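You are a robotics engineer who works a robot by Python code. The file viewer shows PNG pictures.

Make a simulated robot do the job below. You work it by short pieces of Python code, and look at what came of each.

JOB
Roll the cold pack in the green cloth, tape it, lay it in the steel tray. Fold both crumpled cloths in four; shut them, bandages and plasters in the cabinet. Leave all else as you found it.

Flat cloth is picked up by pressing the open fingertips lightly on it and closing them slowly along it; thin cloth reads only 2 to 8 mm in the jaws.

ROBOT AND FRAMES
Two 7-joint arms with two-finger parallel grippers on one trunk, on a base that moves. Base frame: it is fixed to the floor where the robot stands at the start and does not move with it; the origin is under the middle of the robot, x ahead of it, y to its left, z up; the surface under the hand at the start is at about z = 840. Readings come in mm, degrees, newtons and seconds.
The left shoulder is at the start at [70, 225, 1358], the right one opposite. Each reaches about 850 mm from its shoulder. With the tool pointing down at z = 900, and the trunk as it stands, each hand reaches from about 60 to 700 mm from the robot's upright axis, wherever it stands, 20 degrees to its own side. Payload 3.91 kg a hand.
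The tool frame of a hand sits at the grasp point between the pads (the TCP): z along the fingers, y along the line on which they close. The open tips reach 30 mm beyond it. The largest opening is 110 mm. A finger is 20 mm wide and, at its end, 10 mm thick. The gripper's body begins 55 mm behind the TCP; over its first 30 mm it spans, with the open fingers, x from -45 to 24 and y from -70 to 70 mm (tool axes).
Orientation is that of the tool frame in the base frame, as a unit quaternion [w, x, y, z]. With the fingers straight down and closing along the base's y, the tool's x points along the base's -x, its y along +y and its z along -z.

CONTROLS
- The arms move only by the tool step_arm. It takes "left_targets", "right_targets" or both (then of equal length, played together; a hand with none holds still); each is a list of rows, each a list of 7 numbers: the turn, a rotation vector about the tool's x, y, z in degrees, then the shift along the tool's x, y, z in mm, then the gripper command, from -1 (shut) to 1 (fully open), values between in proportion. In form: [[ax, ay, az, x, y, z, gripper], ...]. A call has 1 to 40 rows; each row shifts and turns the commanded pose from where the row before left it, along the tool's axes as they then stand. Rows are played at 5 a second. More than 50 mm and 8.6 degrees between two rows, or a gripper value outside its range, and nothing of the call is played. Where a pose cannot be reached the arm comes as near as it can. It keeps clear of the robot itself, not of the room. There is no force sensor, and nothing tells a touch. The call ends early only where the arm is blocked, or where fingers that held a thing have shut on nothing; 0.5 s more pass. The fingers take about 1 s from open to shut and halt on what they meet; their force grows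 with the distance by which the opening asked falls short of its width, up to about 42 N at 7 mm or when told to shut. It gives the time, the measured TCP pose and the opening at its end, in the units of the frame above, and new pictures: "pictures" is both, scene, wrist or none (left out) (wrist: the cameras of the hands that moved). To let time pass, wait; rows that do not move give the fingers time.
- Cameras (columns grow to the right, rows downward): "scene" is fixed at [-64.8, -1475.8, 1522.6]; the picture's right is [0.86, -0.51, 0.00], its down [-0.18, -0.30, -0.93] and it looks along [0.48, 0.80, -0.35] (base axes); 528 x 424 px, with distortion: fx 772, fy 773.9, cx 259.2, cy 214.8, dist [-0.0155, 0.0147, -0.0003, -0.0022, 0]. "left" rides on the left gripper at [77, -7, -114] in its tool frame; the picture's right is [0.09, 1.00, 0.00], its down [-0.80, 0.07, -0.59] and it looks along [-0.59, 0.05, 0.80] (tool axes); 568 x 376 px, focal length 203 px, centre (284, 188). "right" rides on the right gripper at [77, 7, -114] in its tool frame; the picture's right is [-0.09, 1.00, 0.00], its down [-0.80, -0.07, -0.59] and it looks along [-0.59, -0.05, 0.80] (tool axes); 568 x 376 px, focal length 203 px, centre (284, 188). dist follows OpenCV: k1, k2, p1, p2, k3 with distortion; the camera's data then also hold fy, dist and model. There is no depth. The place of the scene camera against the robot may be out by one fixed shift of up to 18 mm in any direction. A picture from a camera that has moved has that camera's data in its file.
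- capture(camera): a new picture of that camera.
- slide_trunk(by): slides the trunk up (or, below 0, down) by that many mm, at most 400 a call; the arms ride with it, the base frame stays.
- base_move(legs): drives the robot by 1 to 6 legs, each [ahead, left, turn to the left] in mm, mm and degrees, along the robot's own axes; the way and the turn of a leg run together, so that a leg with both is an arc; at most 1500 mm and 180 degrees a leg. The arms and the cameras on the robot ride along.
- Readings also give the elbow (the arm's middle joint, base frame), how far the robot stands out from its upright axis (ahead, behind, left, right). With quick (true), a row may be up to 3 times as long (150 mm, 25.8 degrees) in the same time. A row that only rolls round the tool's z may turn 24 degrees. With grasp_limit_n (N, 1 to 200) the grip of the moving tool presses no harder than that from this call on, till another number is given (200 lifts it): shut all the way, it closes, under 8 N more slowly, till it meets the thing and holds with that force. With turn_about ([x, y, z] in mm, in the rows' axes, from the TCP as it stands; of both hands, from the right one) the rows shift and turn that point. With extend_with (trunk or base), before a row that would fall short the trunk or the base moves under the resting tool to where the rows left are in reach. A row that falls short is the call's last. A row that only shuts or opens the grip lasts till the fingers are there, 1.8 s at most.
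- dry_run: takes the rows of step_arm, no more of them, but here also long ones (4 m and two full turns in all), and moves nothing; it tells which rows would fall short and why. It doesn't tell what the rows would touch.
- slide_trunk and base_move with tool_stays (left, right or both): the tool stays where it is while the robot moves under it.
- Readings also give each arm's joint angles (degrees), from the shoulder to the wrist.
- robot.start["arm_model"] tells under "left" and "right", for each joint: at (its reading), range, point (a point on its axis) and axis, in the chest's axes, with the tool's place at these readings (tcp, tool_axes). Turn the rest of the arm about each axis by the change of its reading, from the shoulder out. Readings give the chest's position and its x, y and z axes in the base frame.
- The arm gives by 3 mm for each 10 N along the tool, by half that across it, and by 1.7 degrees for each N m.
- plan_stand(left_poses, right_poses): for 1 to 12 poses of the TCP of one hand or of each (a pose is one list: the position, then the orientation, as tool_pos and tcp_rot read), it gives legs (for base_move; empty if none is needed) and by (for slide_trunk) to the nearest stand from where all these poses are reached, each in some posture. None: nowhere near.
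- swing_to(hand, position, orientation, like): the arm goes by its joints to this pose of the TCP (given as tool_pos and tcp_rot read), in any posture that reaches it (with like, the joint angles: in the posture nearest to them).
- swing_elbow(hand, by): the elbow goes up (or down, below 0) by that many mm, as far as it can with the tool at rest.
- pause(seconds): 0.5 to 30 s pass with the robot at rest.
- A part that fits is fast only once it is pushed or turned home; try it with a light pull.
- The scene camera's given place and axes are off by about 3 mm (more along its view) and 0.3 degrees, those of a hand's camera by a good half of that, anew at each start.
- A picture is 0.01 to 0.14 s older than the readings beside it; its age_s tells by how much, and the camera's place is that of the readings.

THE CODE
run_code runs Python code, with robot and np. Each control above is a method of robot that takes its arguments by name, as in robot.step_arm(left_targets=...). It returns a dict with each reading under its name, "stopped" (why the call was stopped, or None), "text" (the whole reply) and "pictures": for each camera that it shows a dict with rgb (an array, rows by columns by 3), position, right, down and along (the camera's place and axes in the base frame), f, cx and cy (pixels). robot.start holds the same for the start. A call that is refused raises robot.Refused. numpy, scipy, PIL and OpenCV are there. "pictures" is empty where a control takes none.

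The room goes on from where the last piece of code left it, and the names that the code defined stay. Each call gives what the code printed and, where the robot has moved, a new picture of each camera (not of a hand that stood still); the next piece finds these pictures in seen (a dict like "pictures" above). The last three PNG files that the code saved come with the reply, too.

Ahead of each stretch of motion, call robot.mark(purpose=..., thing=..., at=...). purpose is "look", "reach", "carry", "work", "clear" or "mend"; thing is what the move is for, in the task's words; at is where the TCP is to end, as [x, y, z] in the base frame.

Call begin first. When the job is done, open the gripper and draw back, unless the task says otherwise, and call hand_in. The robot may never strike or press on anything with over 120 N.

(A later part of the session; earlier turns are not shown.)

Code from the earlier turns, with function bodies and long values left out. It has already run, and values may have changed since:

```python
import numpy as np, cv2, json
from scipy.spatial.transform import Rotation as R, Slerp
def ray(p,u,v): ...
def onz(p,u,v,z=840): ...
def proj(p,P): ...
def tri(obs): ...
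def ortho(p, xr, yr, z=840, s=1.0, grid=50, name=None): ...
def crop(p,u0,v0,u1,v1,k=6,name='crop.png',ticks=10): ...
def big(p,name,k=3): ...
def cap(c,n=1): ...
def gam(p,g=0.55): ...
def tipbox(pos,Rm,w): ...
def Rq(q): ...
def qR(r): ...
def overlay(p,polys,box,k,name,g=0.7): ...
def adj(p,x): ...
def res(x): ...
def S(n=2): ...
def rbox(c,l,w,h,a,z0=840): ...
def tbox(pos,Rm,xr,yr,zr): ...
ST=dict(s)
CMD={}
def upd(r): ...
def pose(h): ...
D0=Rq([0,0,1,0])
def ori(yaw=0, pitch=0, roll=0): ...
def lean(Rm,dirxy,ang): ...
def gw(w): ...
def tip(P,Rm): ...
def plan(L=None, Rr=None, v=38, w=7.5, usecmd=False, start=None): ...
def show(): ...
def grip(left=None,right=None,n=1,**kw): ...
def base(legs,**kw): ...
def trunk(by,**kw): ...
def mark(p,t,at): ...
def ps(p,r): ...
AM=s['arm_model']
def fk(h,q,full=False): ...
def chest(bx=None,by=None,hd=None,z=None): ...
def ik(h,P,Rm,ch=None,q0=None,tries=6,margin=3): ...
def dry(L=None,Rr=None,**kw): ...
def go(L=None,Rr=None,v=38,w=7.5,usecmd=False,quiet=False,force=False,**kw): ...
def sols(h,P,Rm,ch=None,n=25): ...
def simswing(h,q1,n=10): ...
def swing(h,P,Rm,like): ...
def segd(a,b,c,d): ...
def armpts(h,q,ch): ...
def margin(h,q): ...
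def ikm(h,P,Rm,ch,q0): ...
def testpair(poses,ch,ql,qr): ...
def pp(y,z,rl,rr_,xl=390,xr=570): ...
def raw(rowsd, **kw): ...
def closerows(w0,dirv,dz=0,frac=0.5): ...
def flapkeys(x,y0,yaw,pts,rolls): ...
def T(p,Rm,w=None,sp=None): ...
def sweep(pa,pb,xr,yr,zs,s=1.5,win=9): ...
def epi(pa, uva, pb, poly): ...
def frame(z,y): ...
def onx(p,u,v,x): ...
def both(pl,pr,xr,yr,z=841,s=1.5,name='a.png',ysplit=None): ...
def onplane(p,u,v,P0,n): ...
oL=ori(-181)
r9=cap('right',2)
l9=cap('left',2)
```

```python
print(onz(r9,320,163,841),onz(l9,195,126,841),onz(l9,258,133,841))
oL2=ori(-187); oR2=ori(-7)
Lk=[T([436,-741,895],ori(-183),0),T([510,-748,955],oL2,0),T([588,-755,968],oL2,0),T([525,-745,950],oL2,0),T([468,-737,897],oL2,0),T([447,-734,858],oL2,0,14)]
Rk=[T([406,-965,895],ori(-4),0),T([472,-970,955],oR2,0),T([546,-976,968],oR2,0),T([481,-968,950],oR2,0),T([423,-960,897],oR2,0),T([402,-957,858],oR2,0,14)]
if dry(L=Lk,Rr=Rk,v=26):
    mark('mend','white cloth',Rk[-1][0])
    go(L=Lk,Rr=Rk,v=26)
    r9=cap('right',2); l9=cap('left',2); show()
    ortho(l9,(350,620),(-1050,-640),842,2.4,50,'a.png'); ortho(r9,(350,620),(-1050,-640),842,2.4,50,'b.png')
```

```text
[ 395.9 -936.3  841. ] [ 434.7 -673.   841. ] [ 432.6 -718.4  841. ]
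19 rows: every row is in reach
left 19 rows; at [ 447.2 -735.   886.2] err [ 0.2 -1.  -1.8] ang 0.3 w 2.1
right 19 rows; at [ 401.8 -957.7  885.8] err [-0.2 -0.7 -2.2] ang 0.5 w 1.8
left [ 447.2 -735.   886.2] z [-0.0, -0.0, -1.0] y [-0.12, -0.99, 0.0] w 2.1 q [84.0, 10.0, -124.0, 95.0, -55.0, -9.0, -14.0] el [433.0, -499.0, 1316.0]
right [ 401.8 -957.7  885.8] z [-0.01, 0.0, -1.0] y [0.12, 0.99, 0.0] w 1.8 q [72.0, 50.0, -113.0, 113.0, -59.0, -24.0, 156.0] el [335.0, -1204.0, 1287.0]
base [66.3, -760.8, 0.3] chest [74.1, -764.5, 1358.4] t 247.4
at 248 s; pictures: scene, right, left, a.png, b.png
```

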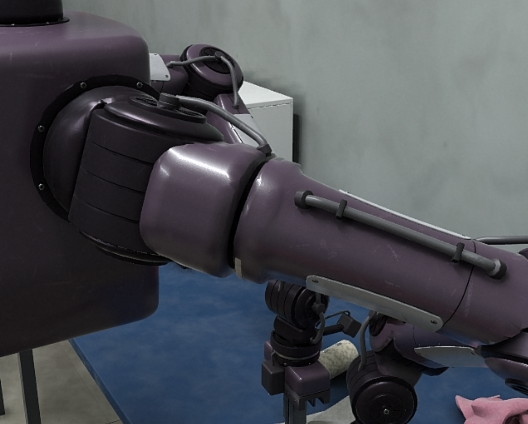

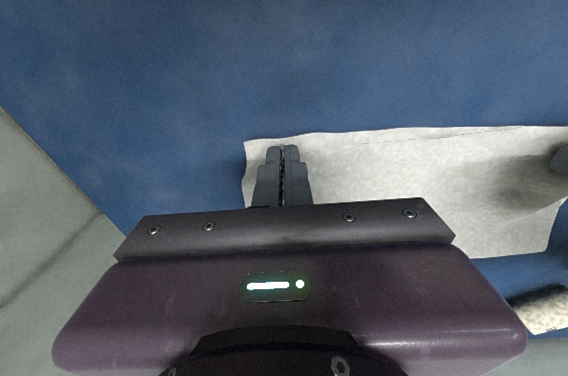

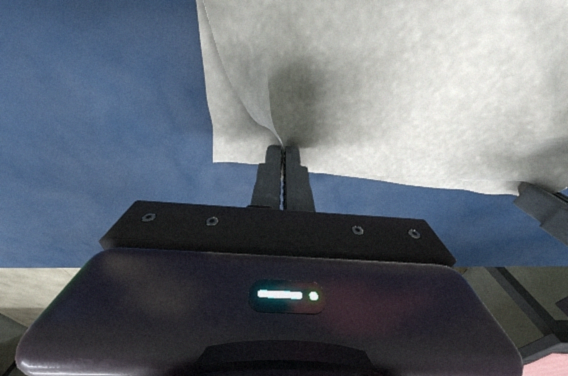

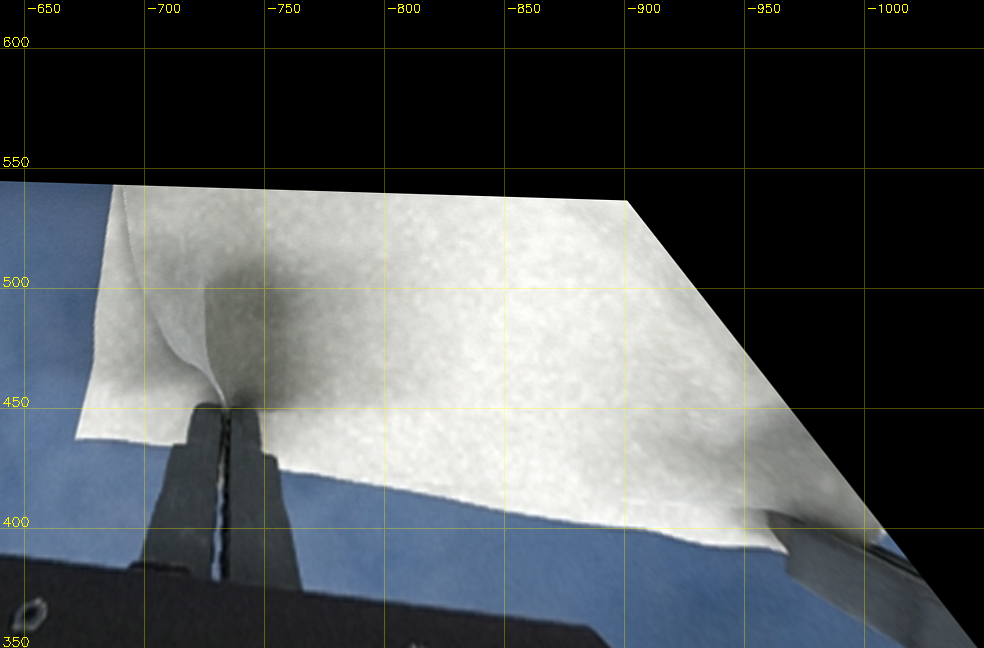

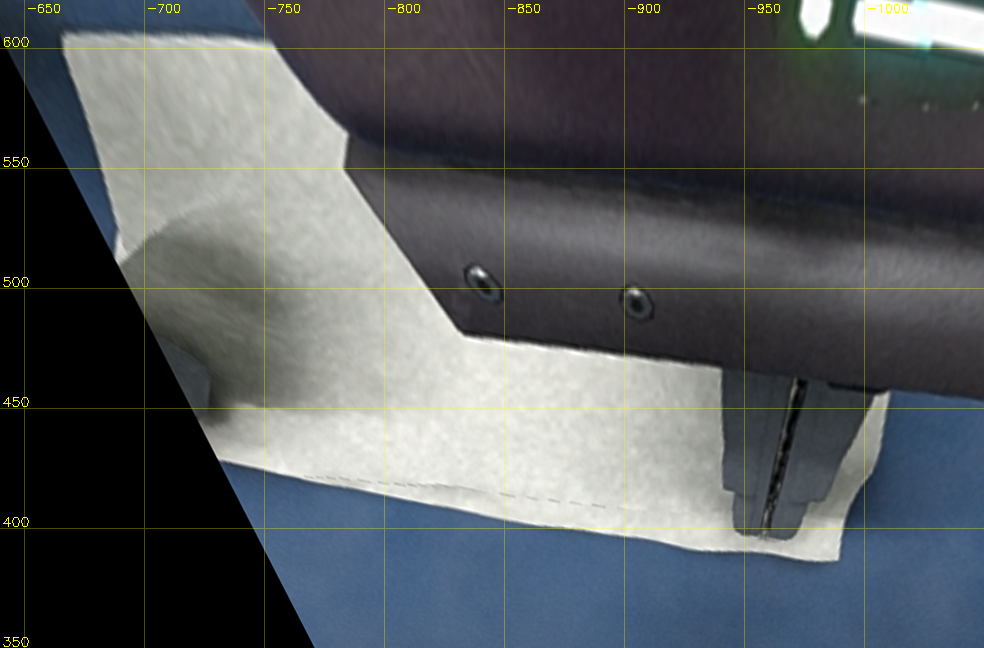

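```python
Lk=[T([446,-733,847],oL2,0,10),T([446,-733,847],oL2,16),T([446,-730,850],oL2,30),T([455,-730,890],oL2,40,25),T([575,-800,990],ori(-188),44)]
Rk=[T([391,-953,847],oR2,0,10),T([391,-953,847],oR2,16),T([391,-956,850],oR2,30),T([391,-955,890],oR2,40,25),T([405,-870,990],ori(-8),44)]
if dry(L=Lk,Rr=Rk,v=30):
    mark('clear','white cloth',Rk[-1][0])
    go(L=Lk,Rr=Rk,v=30)
    r9=cap('right',2); l9=cap('left',2); show()
    ortho(l9,(350,650),(-1060,-640),845,2.4,50,'a.png'); ortho(r9,(350,650),(-1060,-640),845,2.4,50,'b.png')
```

```text
13 rows: right hand would fall short: row 10, 11, 12, 13 (row 10: joint 5, 7 at its end (1 is at the shoulder); short by 13.0 mm and 0.0 degrees; another posture of the arm reaches the last pose; with extend_with the robot looks for a place from which the rows are in reach)
at 248 s; pictures: scene
```

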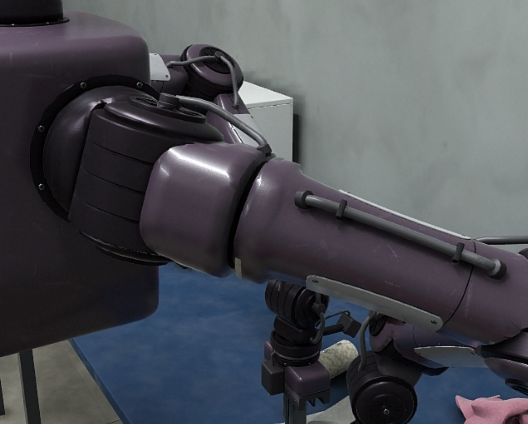

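```python
Lk=[T([446,-733,847],oL2,0,10),T([446,-733,847],oL2,16),T([446,-730,850],oL2,30),T([455,-728,890],oL2,40,25),T([610,-675,990],ori(-152),44)]
Rk=[T([391,-953,847],oR2,0,10),T([391,-953,847],oR2,16),T([391,-956,850],oR2,30),T([391,-955,890],oR2,40,25),T([455,-775,990],ori(28),44)]
if dry(L=Lk,Rr=Rk,v=30):
    mark('clear','white cloth',Rk[-1][0])
    go(L=Lk,Rr=Rk,v=30)
    r9=cap('right',2); l9=cap('left',2); show()
    ortho(l9,(350,650),(-1060,-640),845,2.4,50,'a.png'); ortho(r9,(350,650),(-1060,-640),845,2.4,50,'b.png')
```

```text
14 rows: every row is in reach
left 14 rows; at [ 610.6 -674.3 1019.1] err [ 0.6  0.7 -0.9] ang 0.4 w 43.0
right 14 rows; at [ 455.8 -774.7 1019.1] err [ 0.8  0.3 -0.9] ang 0.2 w 43.4
left [ 610.6 -674.3 1019.1] z [-0.0, -0.0, -1.0] y [0.46, -0.89, 0.0] w 43.0 q [96.0, 17.0, -115.0, 77.0, -69.0, 11.0, -1.0] el [429.0, -467.0, 1382.0]
right [ 455.8 -774.7 1019.1] z [-0.0, -0.0, -1.0] y [-0.47, 0.88, -0.0] w 43.4 q [94.0, 15.0, -108.0, 106.0, -73.0, -1.0, 152.0] el [434.0, -1046.0, 1373.0]
base [66.3, -760.8, 0.3] chest [75.2, -762.8, 1357.8] t 251.9
at 252 s; pictures: scene, right, left, a.png, b.png
```

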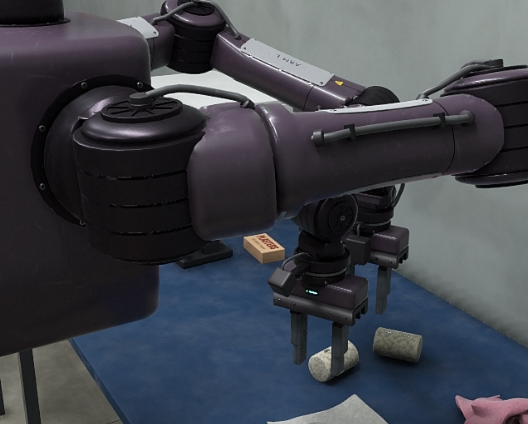

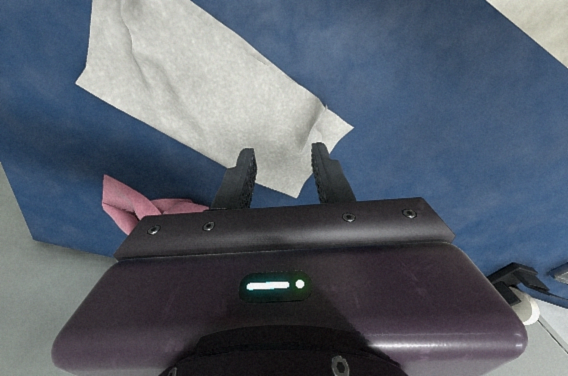

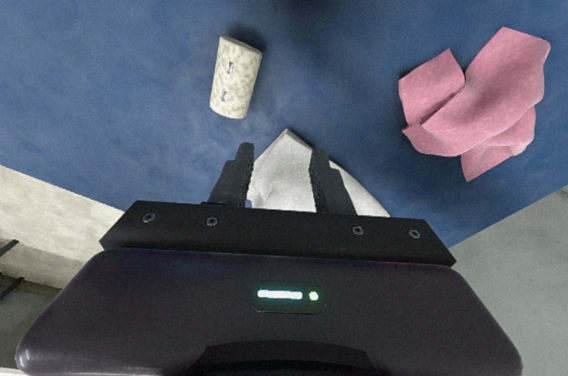

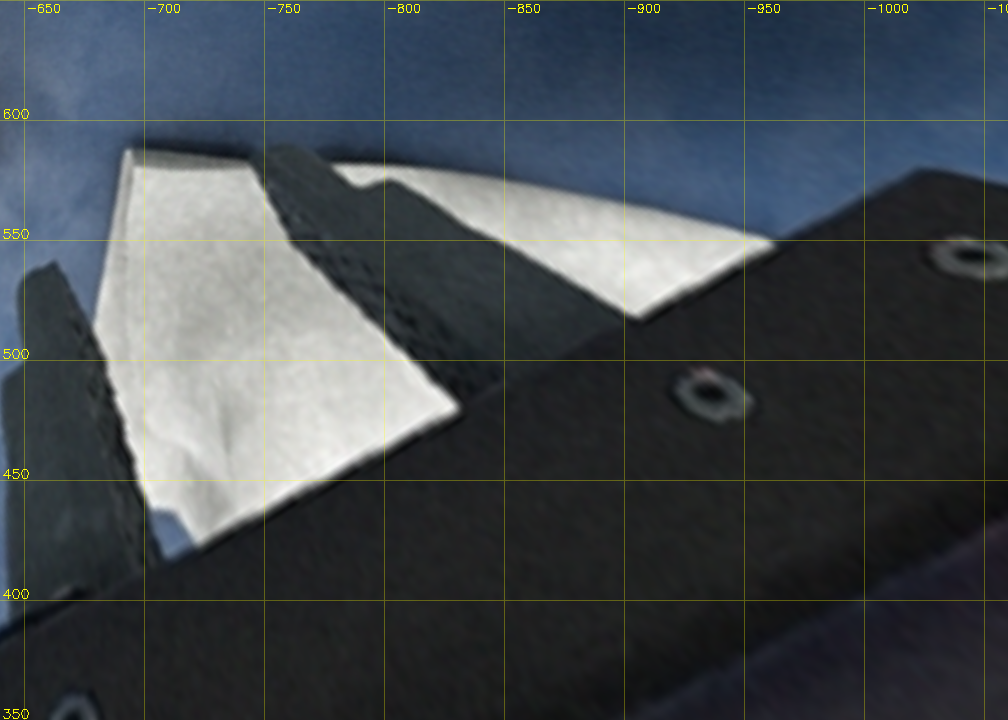

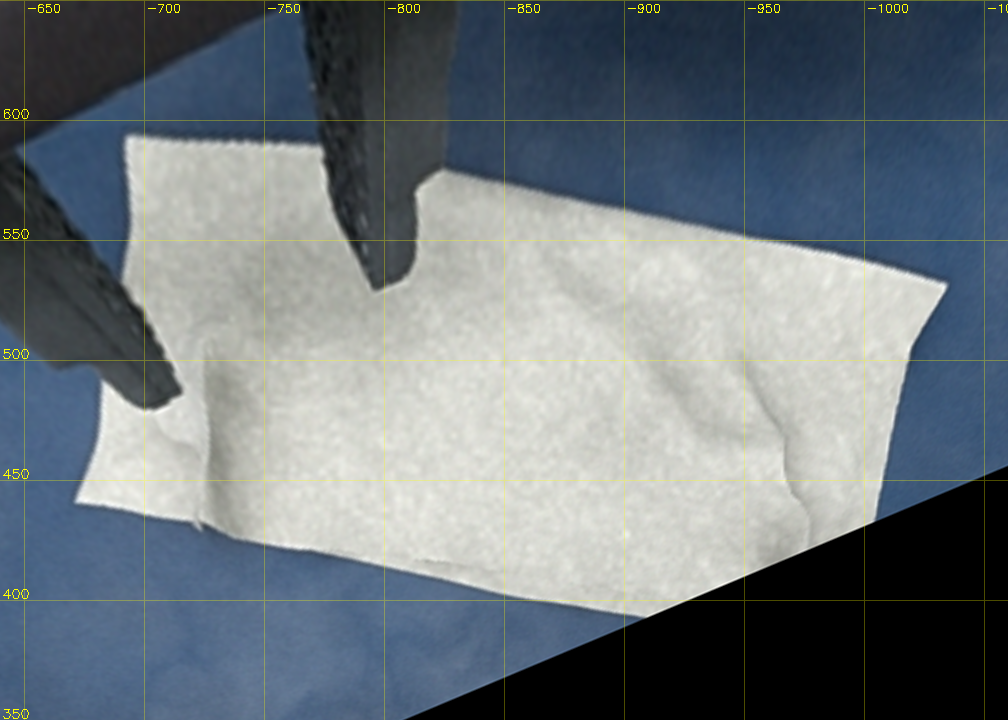

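```python
r9=cap('right',4); l9=cap('left',4)
crop(gam(r9,1.6),270,80,370,200,8,'a.png'); crop(gam(r9,1.6),60,0,220,130,7,'b.png'); crop(gam(l9,2),235,120,335,215,9,'c.png')
```

```text
at 252 s; pictures: a.png, b.png, c.png
```

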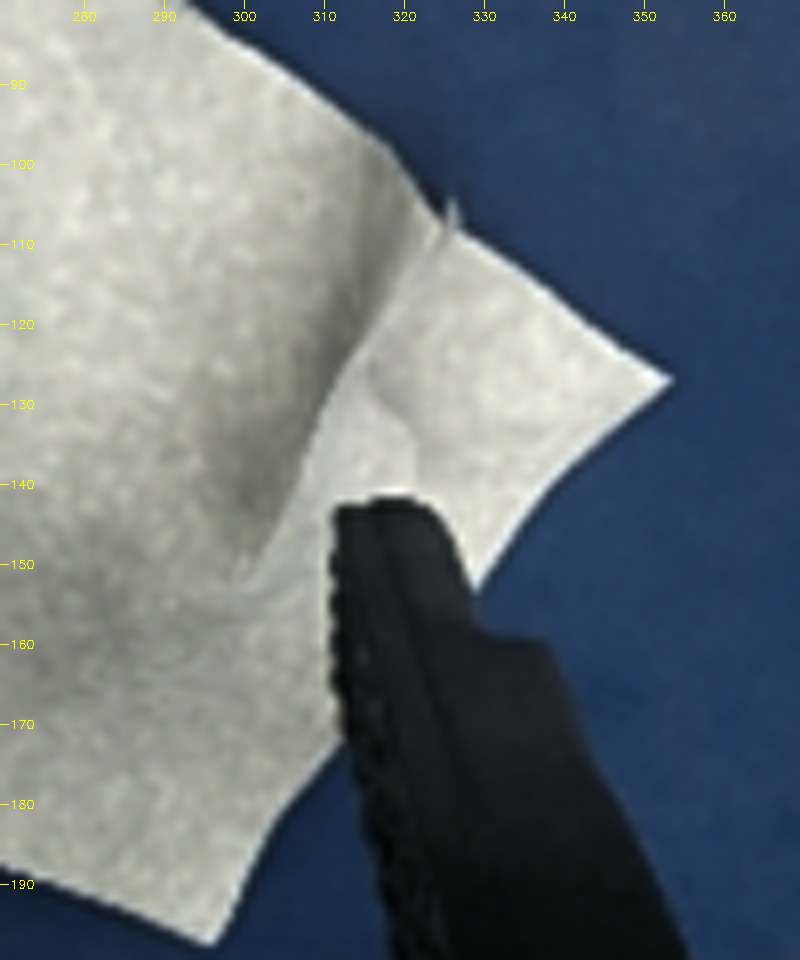

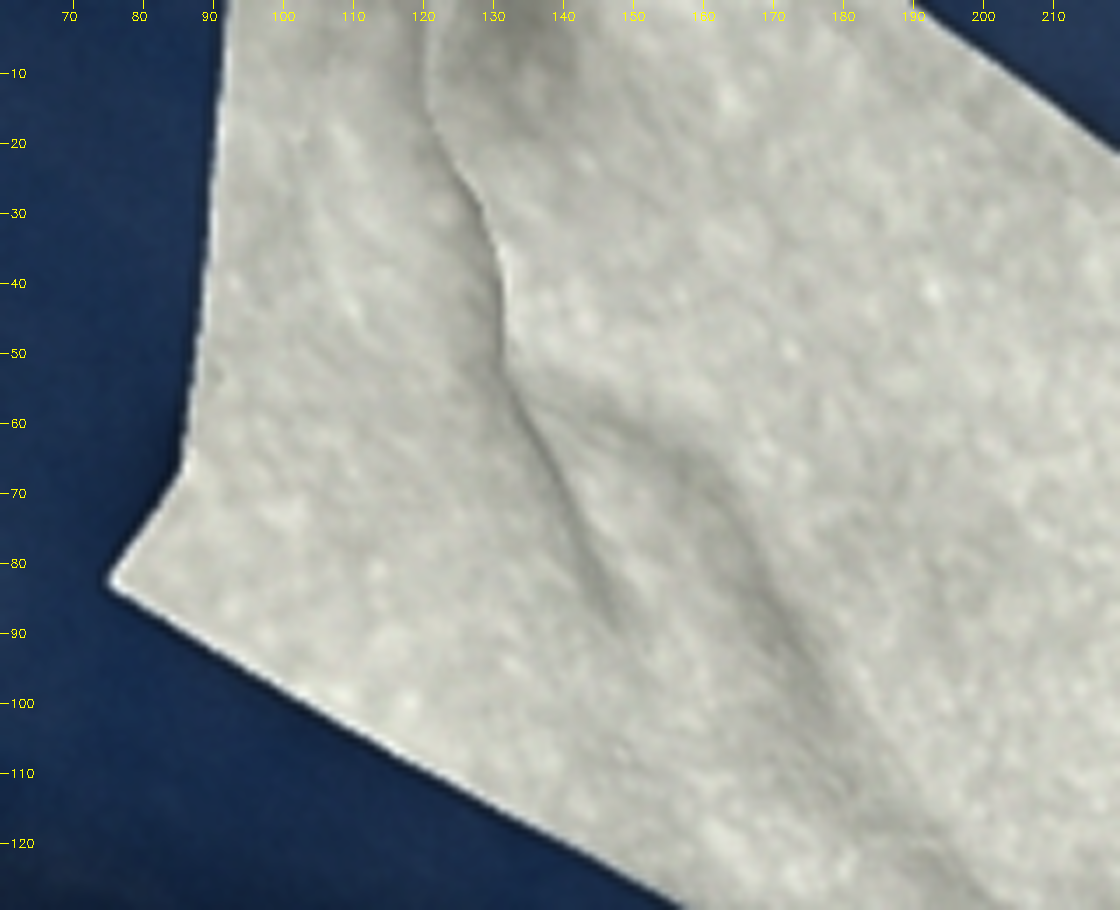

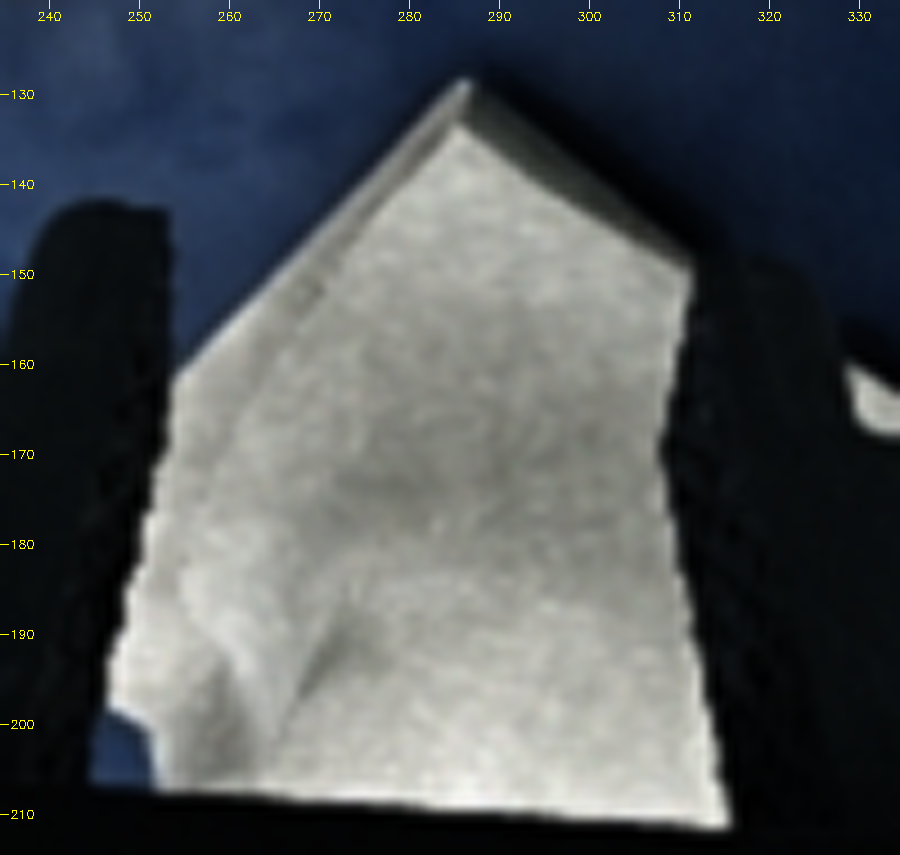

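```python
r9a,l9a=r9,l9
def legto(x,y,hd):
    bx,by,h0=BASE() ; 
    d=R.from_euler('z',-h0,degrees=True).apply([x-bx,y-by,0])[:2]; th=np.radians(hd-h0)
    if abs(th)<1e-3: v=d
    else:
        M=np.array([[np.sin(th),-(1-np.cos(th))],[1-np.cos(th),np.sin(th)]])/th; v=np.linalg.solve(M,d)
    return [float(v[0]),float(v[1]),float(hd-h0)]
print([k for k in ST])
```

```text
['stopped', 'text', 'clock', 'left_tool_pos', 'left_tcp_rot', 'left_grip_width', 'left_joint angles', 'left_elbow', 'right_tool_pos', 'right_tcp_rot', 'right_grip_width', 'right_joint angles', 'right_elbow', 'trunk travel left (down, up)', 'robot x, y, heading', 'stands out', 'chest position', 'chest axes', 'pictures', 'arm_model', 'left hand out of reach, approached as far as the arm can', "left joints allow a turn about the tool's z of", "right joints allow a turn about the tool's z of"]
at 252 s; pictures: none, as the robot has not moved
```

```python
def BASE(): return [float(x) for x in ST['robot x, y, heading']]
lg=legto(90,-600,-35); print(lg)
mark('reach','white cloth',[420,-835,1020])
base([lg])
CMD['left']=pose('left'); CMD['right']=pose('right')
r10=cap('right',3); l10=cap('left',3); s10=S(3)
ortho(gam(l10,1.5),(350,650),(-1060,-640),845,2.4,50,'a.png'); ortho(gam(r10,1.5),(350,650),(-1060,-640),845,2.4,50,'b.png')
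```

```text
[-25.73526439659659, 163.11893097049978, -35.3]
None
left [ 587.  -842.6 1019.2] z [-0.0, -0.0, -1.0] y [-0.14, -0.99, 0.0] w 43.0 q [96.0, 17.0, -115.0, 77.0, -69.0, 11.0, -1.0] el [559.0, -570.0, 1382.0]
right [ 403.1 -834.5 1019.2] z [-0.0, -0.0, -1.0] y [0.13, 0.99, -0.0] w 43.4 q [94.0, 15.0, -108.0, 106.0, -72.0, -1.0, 152.0] el [228.0, -1044.0, 1373.0]
base [97.9, -601.4, -35.2] chest [99.7, -603.5, 1357.8] t 253.8
at 254 s; pictures: scene, right, left, a.png, b.png
```

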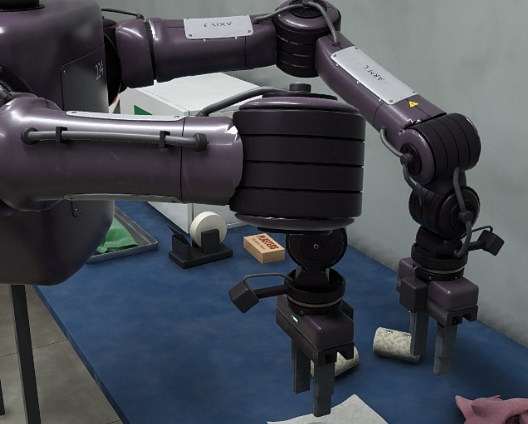

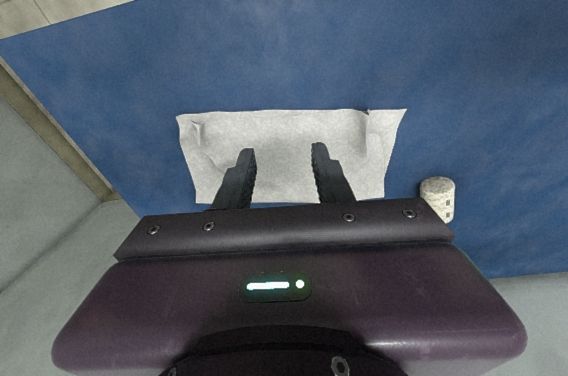

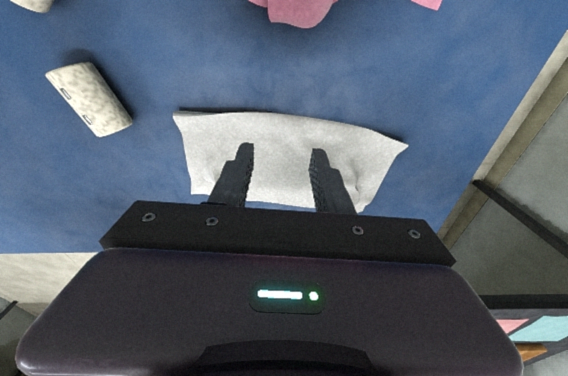

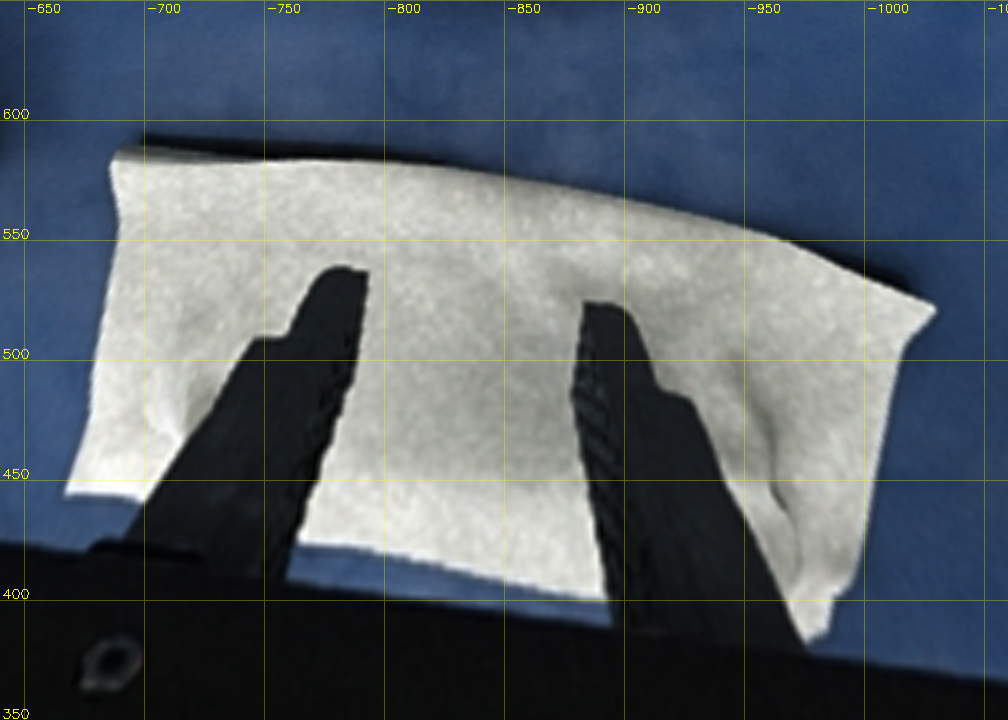

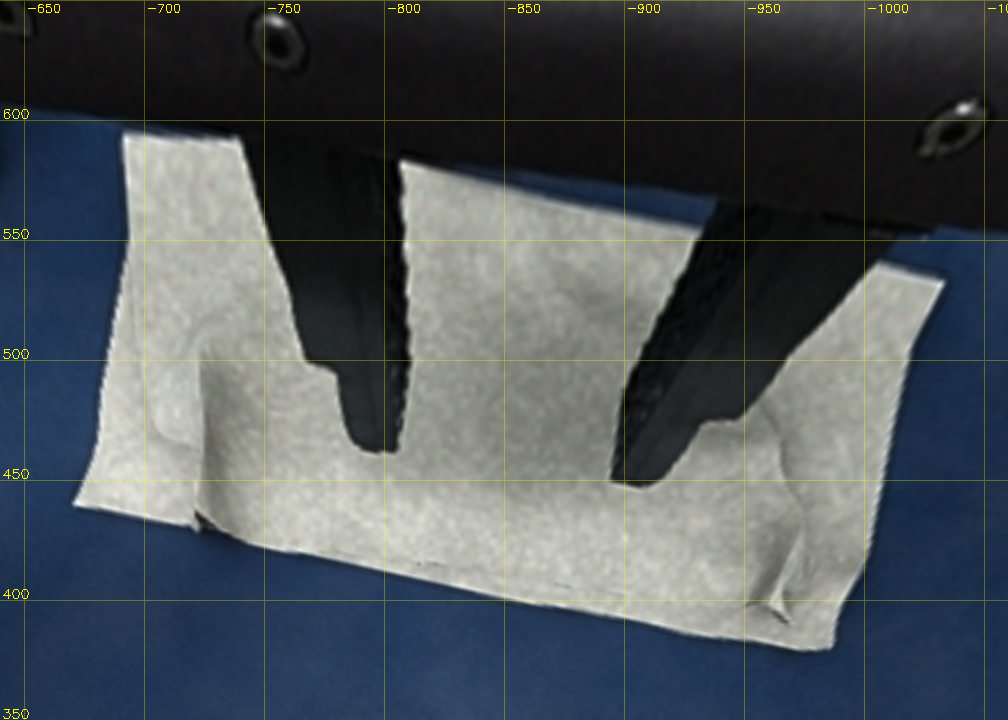

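```python
crop(gam(r10,1.8),165,100,265,210,9,'a.png'); crop(gam(r10,1.8),330,95,415,210,9,'b.png'); crop(gam(l10,2.2),320,115,420,220,9,'c.png')
```

```text
at 254 s; pictures: a.png, b.png, c.png
```

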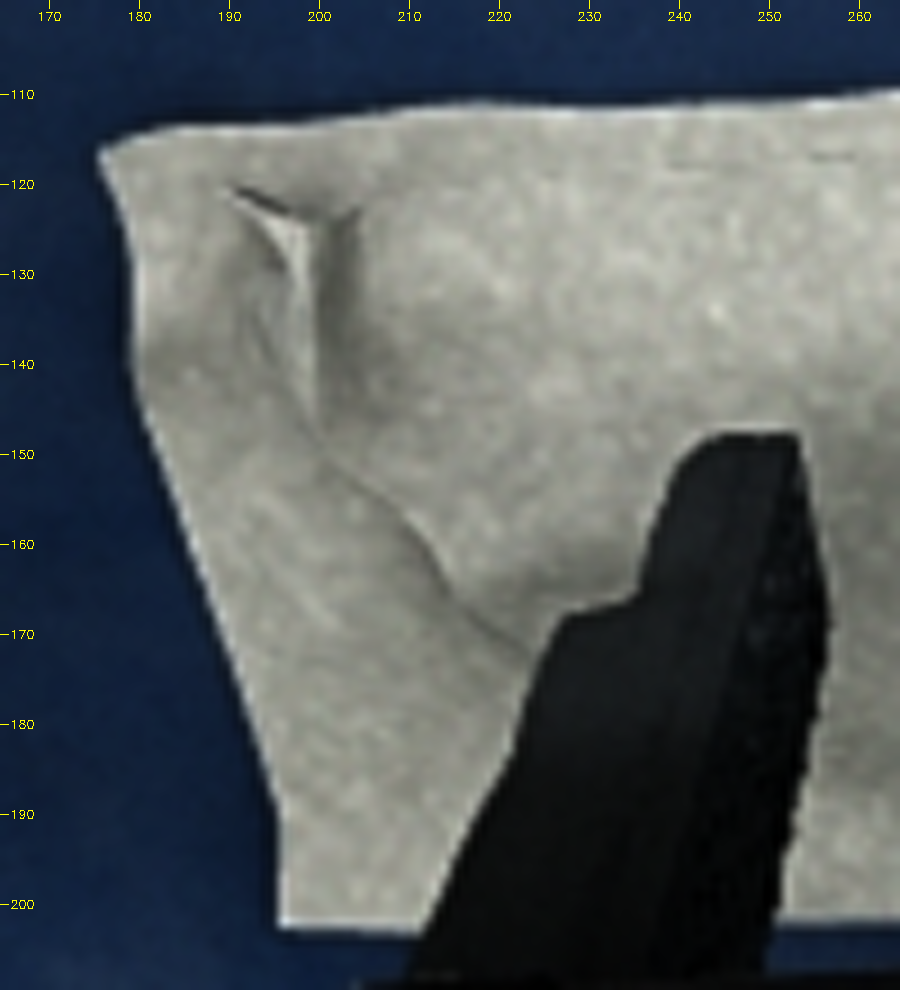

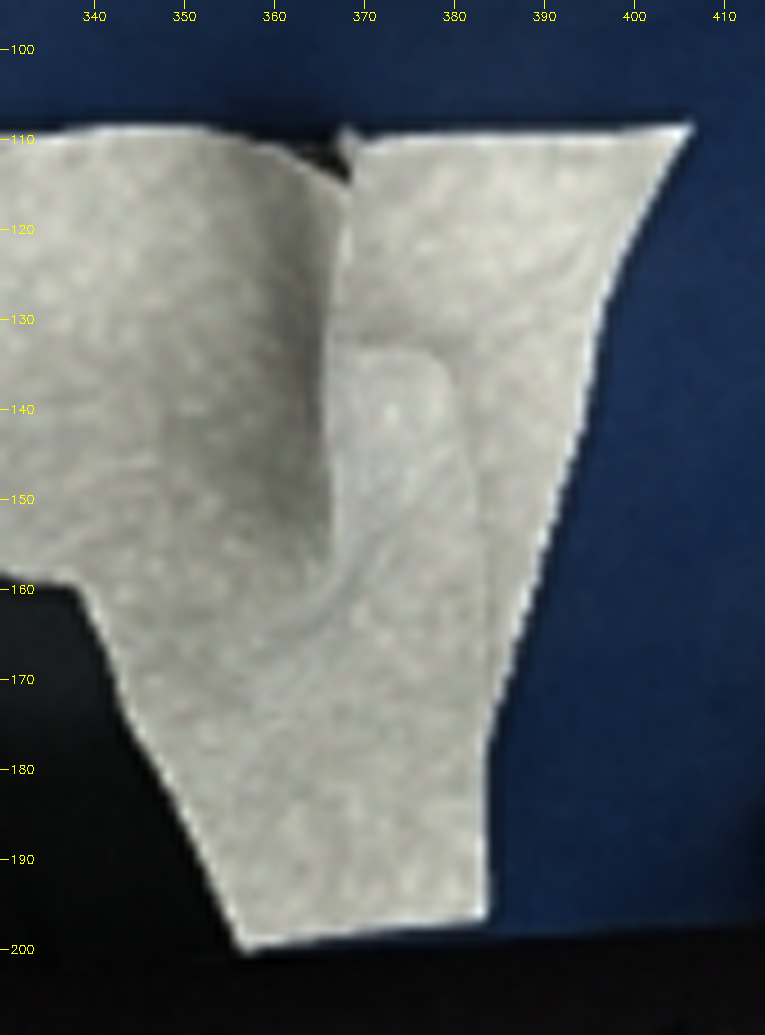

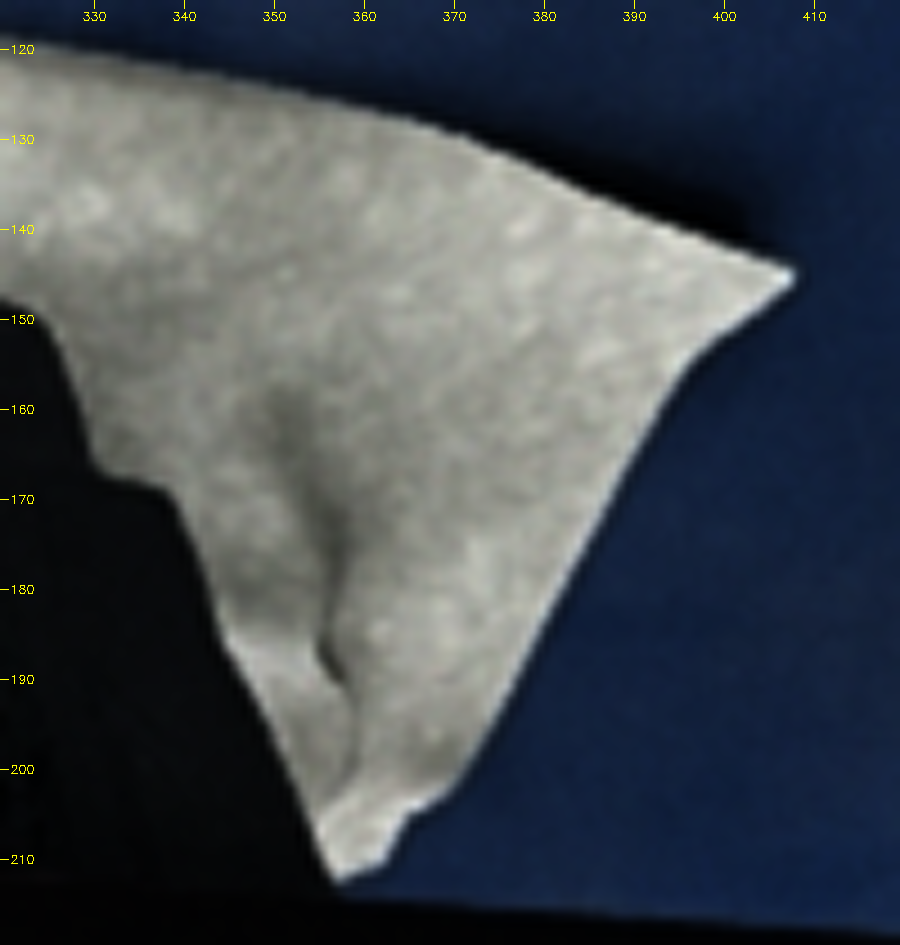

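```python
for p,uvs in((r10,[(175.5,116),(406.5,108.5),(285,110),(285,116)]),(l10,[(190,193),(173,113),(408,145),(285,112)])):
    print([onz(p,*uv,842).round(1).tolist() for uv in uvs])
print('foldR',tri([(l10,408,145),(r10,195.5,202.5)]),'foldL',tri([(l10,173,115),(r10,383.5,196)]))
oL=ori(-190.5); oR=ori(-10.5)
Lk=[T([556,-854,880],oL,46),T([554,-854,848],oL,46,20),T([554,-854,841],oL,46,6)]
Rk=[T([423,-830,880],oR,46),T([425,-830,848],oR,46,20),T([425,-830,841],oR,46,6)]
dry(L=Lk,Rr=Rk)
```

```text
[[380.3, -987.7, 842.0], [441.0, -668.6, 842.0], [406.2, -833.8, 842.0], [414.3, -835.6, 842.0]]
[[444.0, -664.5, 842.0], [585.7, -686.9, 842.0], [520.6, -1031.7, 842.0], [579.5, -843.9, 842.0]]
foldR (array([  526.1, -1025.5,   853.8]), [array([0.8, 0.2]), array([ 0.6, -0.3])]) foldL (array([ 586.1, -693.2,  852.8]), [array([ 1. , -0.1]), array([0.8, 0.1])])
7 rows: every row is in reach
at 254 s; pictures: scene
```

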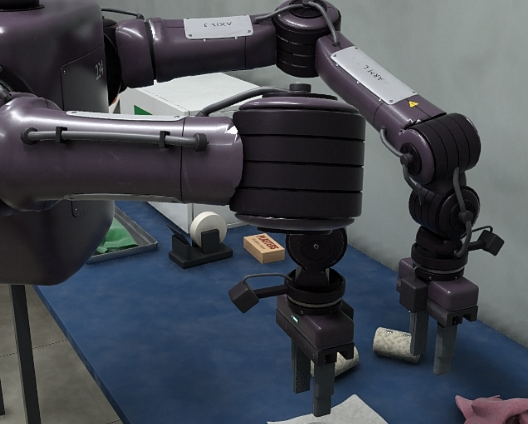

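```python
oL=ori(-191.5); oR=ori(-11.5)
Lk=[T([559,-858,880],oL,46),T([557,-858,848],oL,46,20),T([557,-858,841],oL,46,6)]
Rk=[T([424,-831,880],oR,46),T([426,-831.5,848],oR,46,20),T([426,-831.5,841],oR,46,6)]
mark('reach','white cloth',Rk[-1][0])
go(L=Lk,Rr=Rk,grasp_limit_n=22)
raw({'left':closerows(46,[0,0,0],-0.5),'right':closerows(46,[0,0,0],-0.5)})
r11=cap('right',2); l11=cap('left',2); show()
crop(gam(l11,1.3),100,40,470,220,3,'a.png',20); crop(gam(r11,1.3),100,80,470,260,3,'b.png',20)
```

```text
left 7 rows; at [ 556.2 -858.9  871.8] err [-0.8 -0.9  0.8] ang 0.3 w 45.8
right 7 rows; at [ 426.1 -832.7  872. ] err [ 0.1 -1.2  1. ] ang 0.4 w 45.1
None [('left', array([ 556.5, -859.1,  871.7]), 6.6), ('right', array([ 426.2, -832.1,  871.9]), 2.1)]
left [ 556.5 -859.1  871.7] z [-0.0, 0.0, -1.0] y [-0.2, -0.98, 0.0] w 6.6 q [79.0, 6.0, -121.0, 60.0, -57.0, 5.0, -7.0] el [529.0, -616.0, 1292.0]
right [ 426.2 -832.1  871.9] z [0.0, 0.0, -1.0] y [0.2, 0.98, 0.0] w 2.1 q [78.0, 6.0, -118.0, 83.0, -59.0, -9.0, 144.0] el [250.0, -1006.0, 1284.0]
base [97.9, -601.5, -35.2] chest [98.5, -604.7, 1357.3] t 259.8
at 260 s; pictures: scene, right, left, a.png, b.png
```

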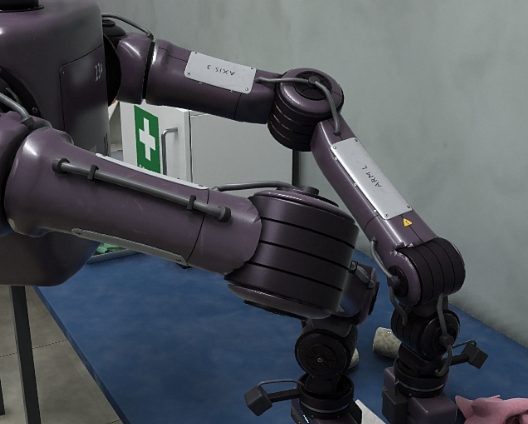

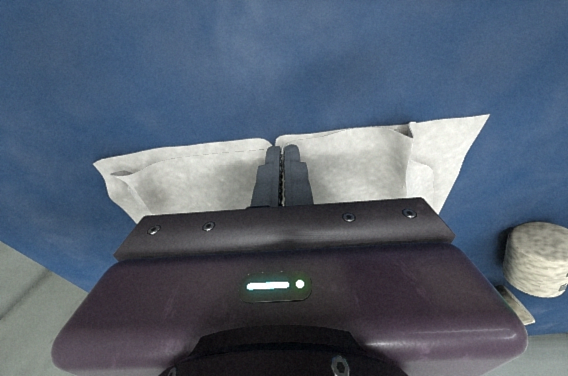

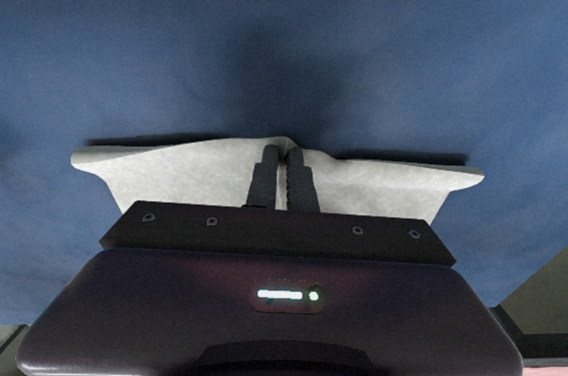

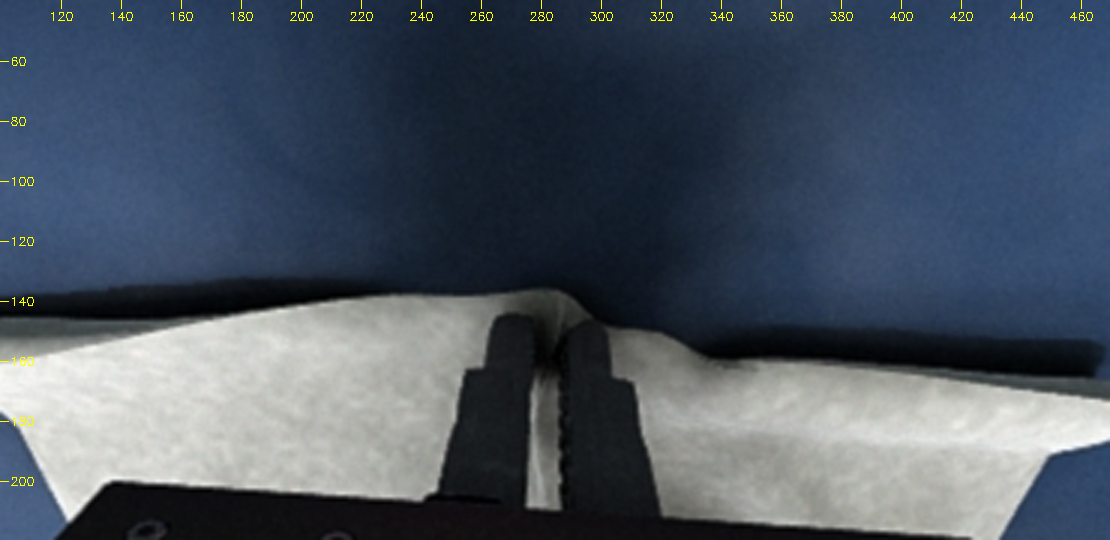

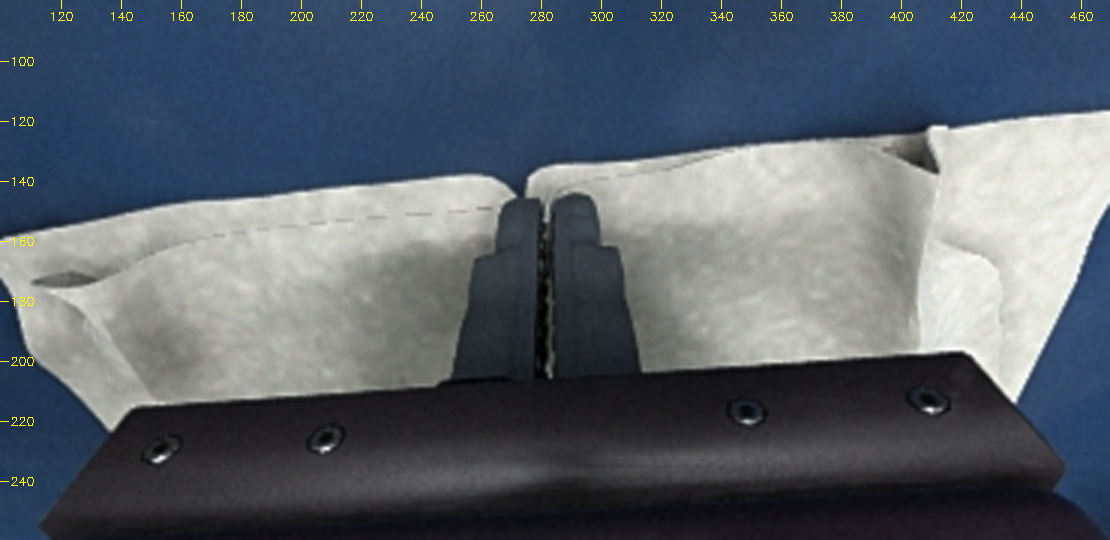

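```python
mark('work','white cloth',tip([426,-832,900],oR))
go(L=[T([556.5,-859,900],oL,0)],Rr=[T([426,-832,900],oR,0)],v=14)
r11=cap('right',2); l11=cap('left',2); s11=S()
crop(gam(l11,1.3),140,60,430,220,4,'a.png',20); crop(gam(r11,1.3),140,60,430,220,4,'b.png',20)
```

```text
left 6 rows; at [ 556.2 -858.5  928.6] err [-0.3  0.5 -1.4] ang 0.2 w 1.8
right 6 rows; at [ 425.7 -832.6  928.3] err [-0.3 -0.6 -1.7] ang 0.3 w 2.1
at 262 s; pictures: scene, right, left, a.png, b.png
```

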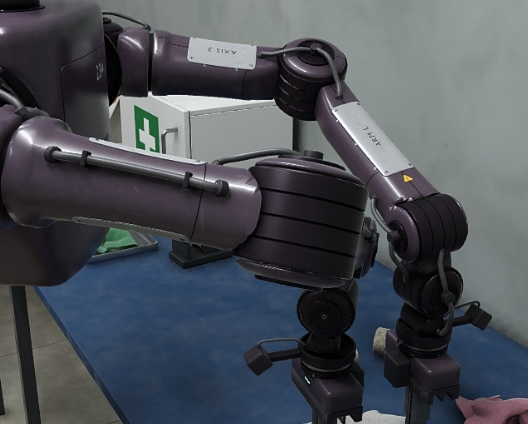

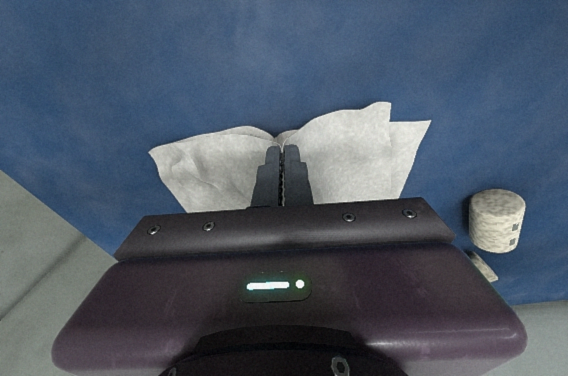

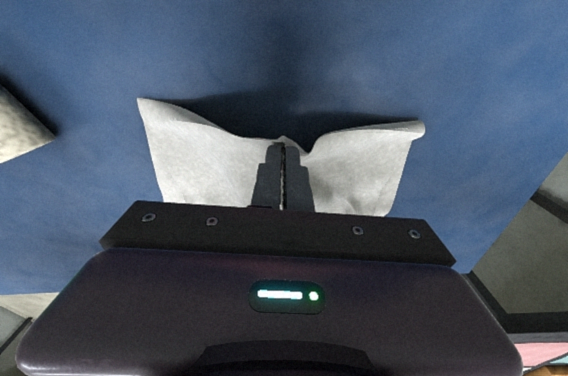

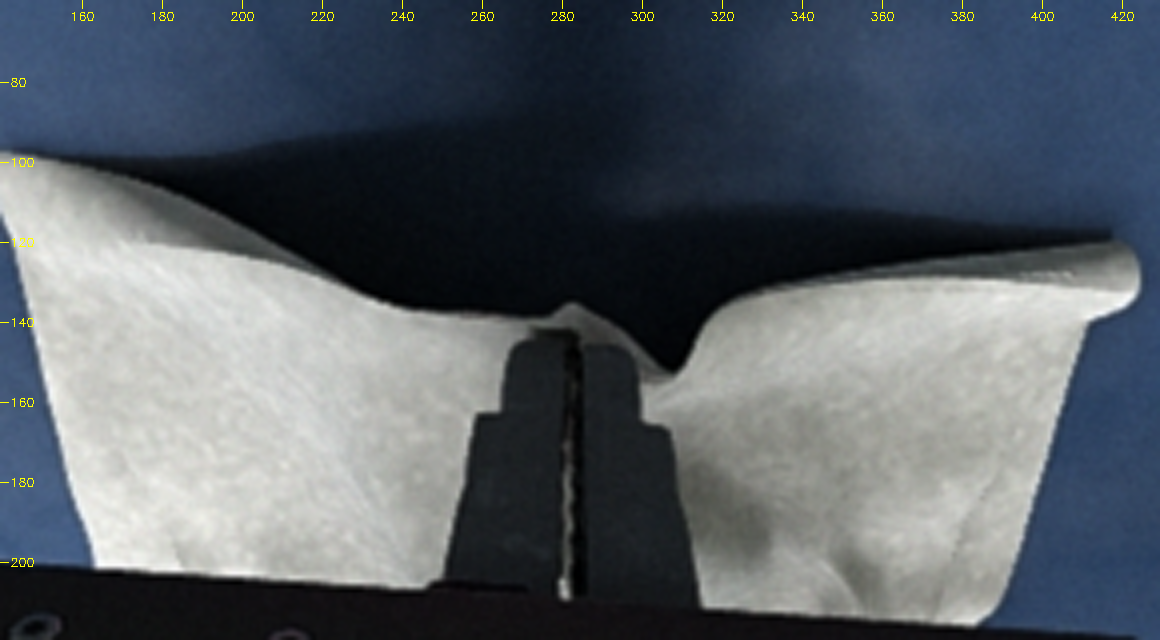

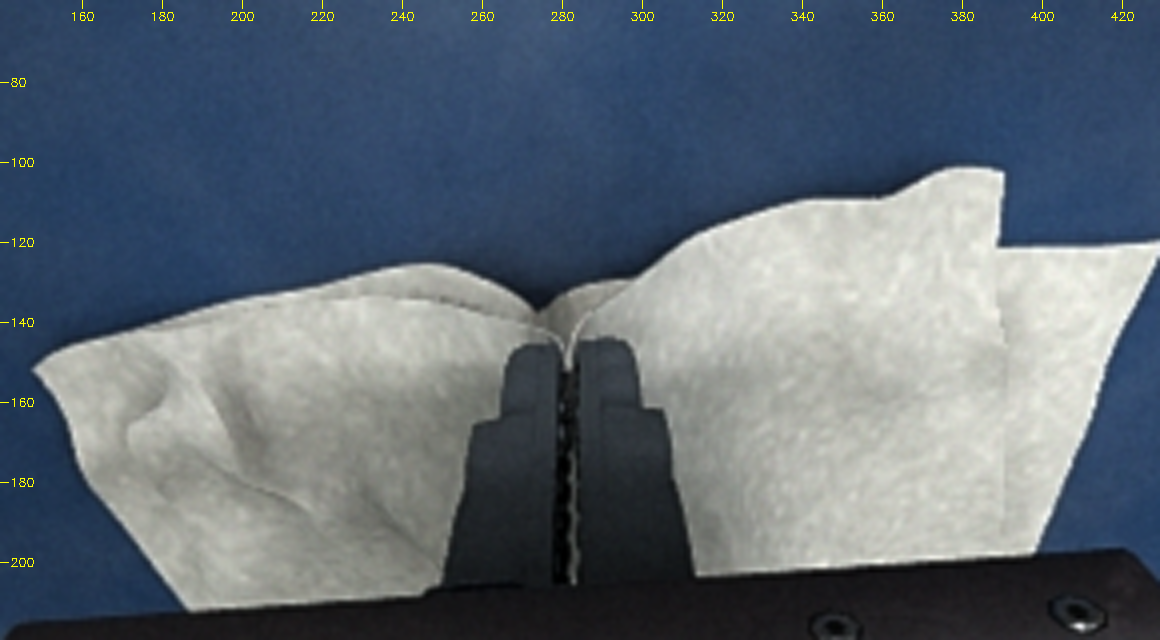

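```python
print(AM['left']['range'],AM['right']['range'],ST['trunk travel left (down, up)'],ST['stands out'])
def oc(h,pitch=0,inw=0,yaw=0):
    s=-1 if h=='left' else 1
    return R.from_euler('z',yaw,degrees=True)*R.from_euler('y',-pitch,degrees=True)*R.from_euler('x',s*inw,degrees=True)*R.from_euler('z',s*90,degrees=True)*D0
q0=[78,14,-138,110,-42,-72,80]
for bx in(-100,-200,-300):
  for cz in(1358,1200):
    for pit,inw in((85,30),(70,30),(85,10)):
      out=[]
      for dy in(150,68):
        Rm=oc('left',pit,inw); e,q=ikm('left',tip([272,-830+dy,843],Rm),Rm,chest(bx,-830,0,cz),q0); out.append((round(e,1),q.round().astype(int).tolist()))
      print(bx,cz,pit,inw,out)
```

```text
[[-66.0, 170.0], [-23.0, 147.0], [-147.0, 147.0], [2.0, 144.0], [-84.0, 84.0], [-115.0, 115.0], [-172.0, 172.0]] [[-66.0, 170.0], [-23.0, 147.0], [-147.0, 147.0], [2.0, 144.0], [-84.0, 84.0], [-115.0, 115.0], [-172.0, 172.0]] [-853.0, 87.0] [620.0, 260.0, 340.0, 320.0]
-100 1358 85 30 [(np.float64(93.4), [55, 9, -146, 88, -83, -114, 135]), (np.float64(68.4), [53, 0, -146, 84, -83, -114, 134])]
-100 1358 70 30 [(np.float64(78.8), [57, 12, -146, 96, -83, -114, 137]), (np.float64(54.6), [56, 3, -146, 91, -83, -114, 137])]
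-100 1358 85 10 [(np.float64(42.8), [52, 9, -146, 83, -71, -114, 129]), (np.float64(22.1), [50, -1, -146, 78, -65, -114, 121])]
-100 1200 85 30 [(np.float64(74.2), [82, 22, -146, 128, -83, -114, 124]), (np.float64(44.0), [81, 9, -146, 123, -73, -114, 118])]
-100 1200 70 30 [(np.float64(51.2), [82, 24, -146, 131, -83, -114, 128]), (np.float64(13.1), [81, 11, -146, 126, -83, -114, 133])]
-100 1200 85 10 [(np.float64(44.6), [81, 23, -146, 127, -58, -114, 105]), (np.float64(27.6), [80, 9, -146, 122, -37, -114, 88])]
-200 1358 85 30 [(np.float64(95.5), [56, 6, -146, 75, -83, -114, 142]), (np.float64(79.0), [55, -2, -146, 73, -83, -114, 139])]
-200 1358 70 30 [(np.float64(100.3), [59, 9, -146, 84, -83, -114, 144]), (np.float64(0.0), [44, 34, -128, 81, 59, -17, -15])]
-200 1358 85 10 [(np.float64(29.3), [52, 5, -146, 67, -83, -114, 144]), (np.float64(23.3), [50, -5, -146, 63, -83, -111, 141])]
-200 1200 85 30 [(np.float64(66.4), [83, 17, -146, 113, -83, -114, 133]), (np.float64(34.8), [81, 7, -146, 108, -83, -114, 134])]
-200 1200 70 30 [(np.float64(71.3), [84, 19, -146, 117, -83, -113, 136]), (np.float64(46.0), [87, 5, -146, 115, -83, -104, 140])]
-200 1200 85 10 [(np.float64(9.1), [81, 18, -146, 111, -75, -114, 127]), (np.float64(0.0), [79, 10, -140, 107, -65, -111, 113])]
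-300 1358 85 30 [(np.float64(0.0), [38, 27, -122, 44, 66, -1, 0]), (np.float64(0.0), [40, 18, -128, 45, 65, -11, -2])]
-300 1358 70 30 [(np.float64(0.0), [51, 36, -128, 66, 50, -7, 3]), (np.float64(0.0), [51, 28, -128, 67, 48, -15, 1])]
-300 1358 85 10 [(np.float64(78.8), [56, 1, -146, 60, -83, -107, 145]), (np.float64(72.2), [65, -5, -146, 67, -33, -85, 89])]
-300 1200 85 30 [(np.float64(87.3), [80, 12, -146, 95, -83, -114, 141]), (np.float64(70.1), [80, 2, -146, 92, -83, -111, 140])]
-300 1200 70 30 [(np.float64(0.0), [73, 58, -127, 103, 36, -13, -6]), (np.float64(0.0), [73, 46, -127, 103, 38, -24, -6])]
-300 1200 85 10 [(np.float64(29.9), [81, 10, -146, 93, -83, -105, 139]), (np.float64(16.1), [82, -3, -146, 89, -83, -96, 139])]
at 262 s; pictures: none, as the robot has not moved
```

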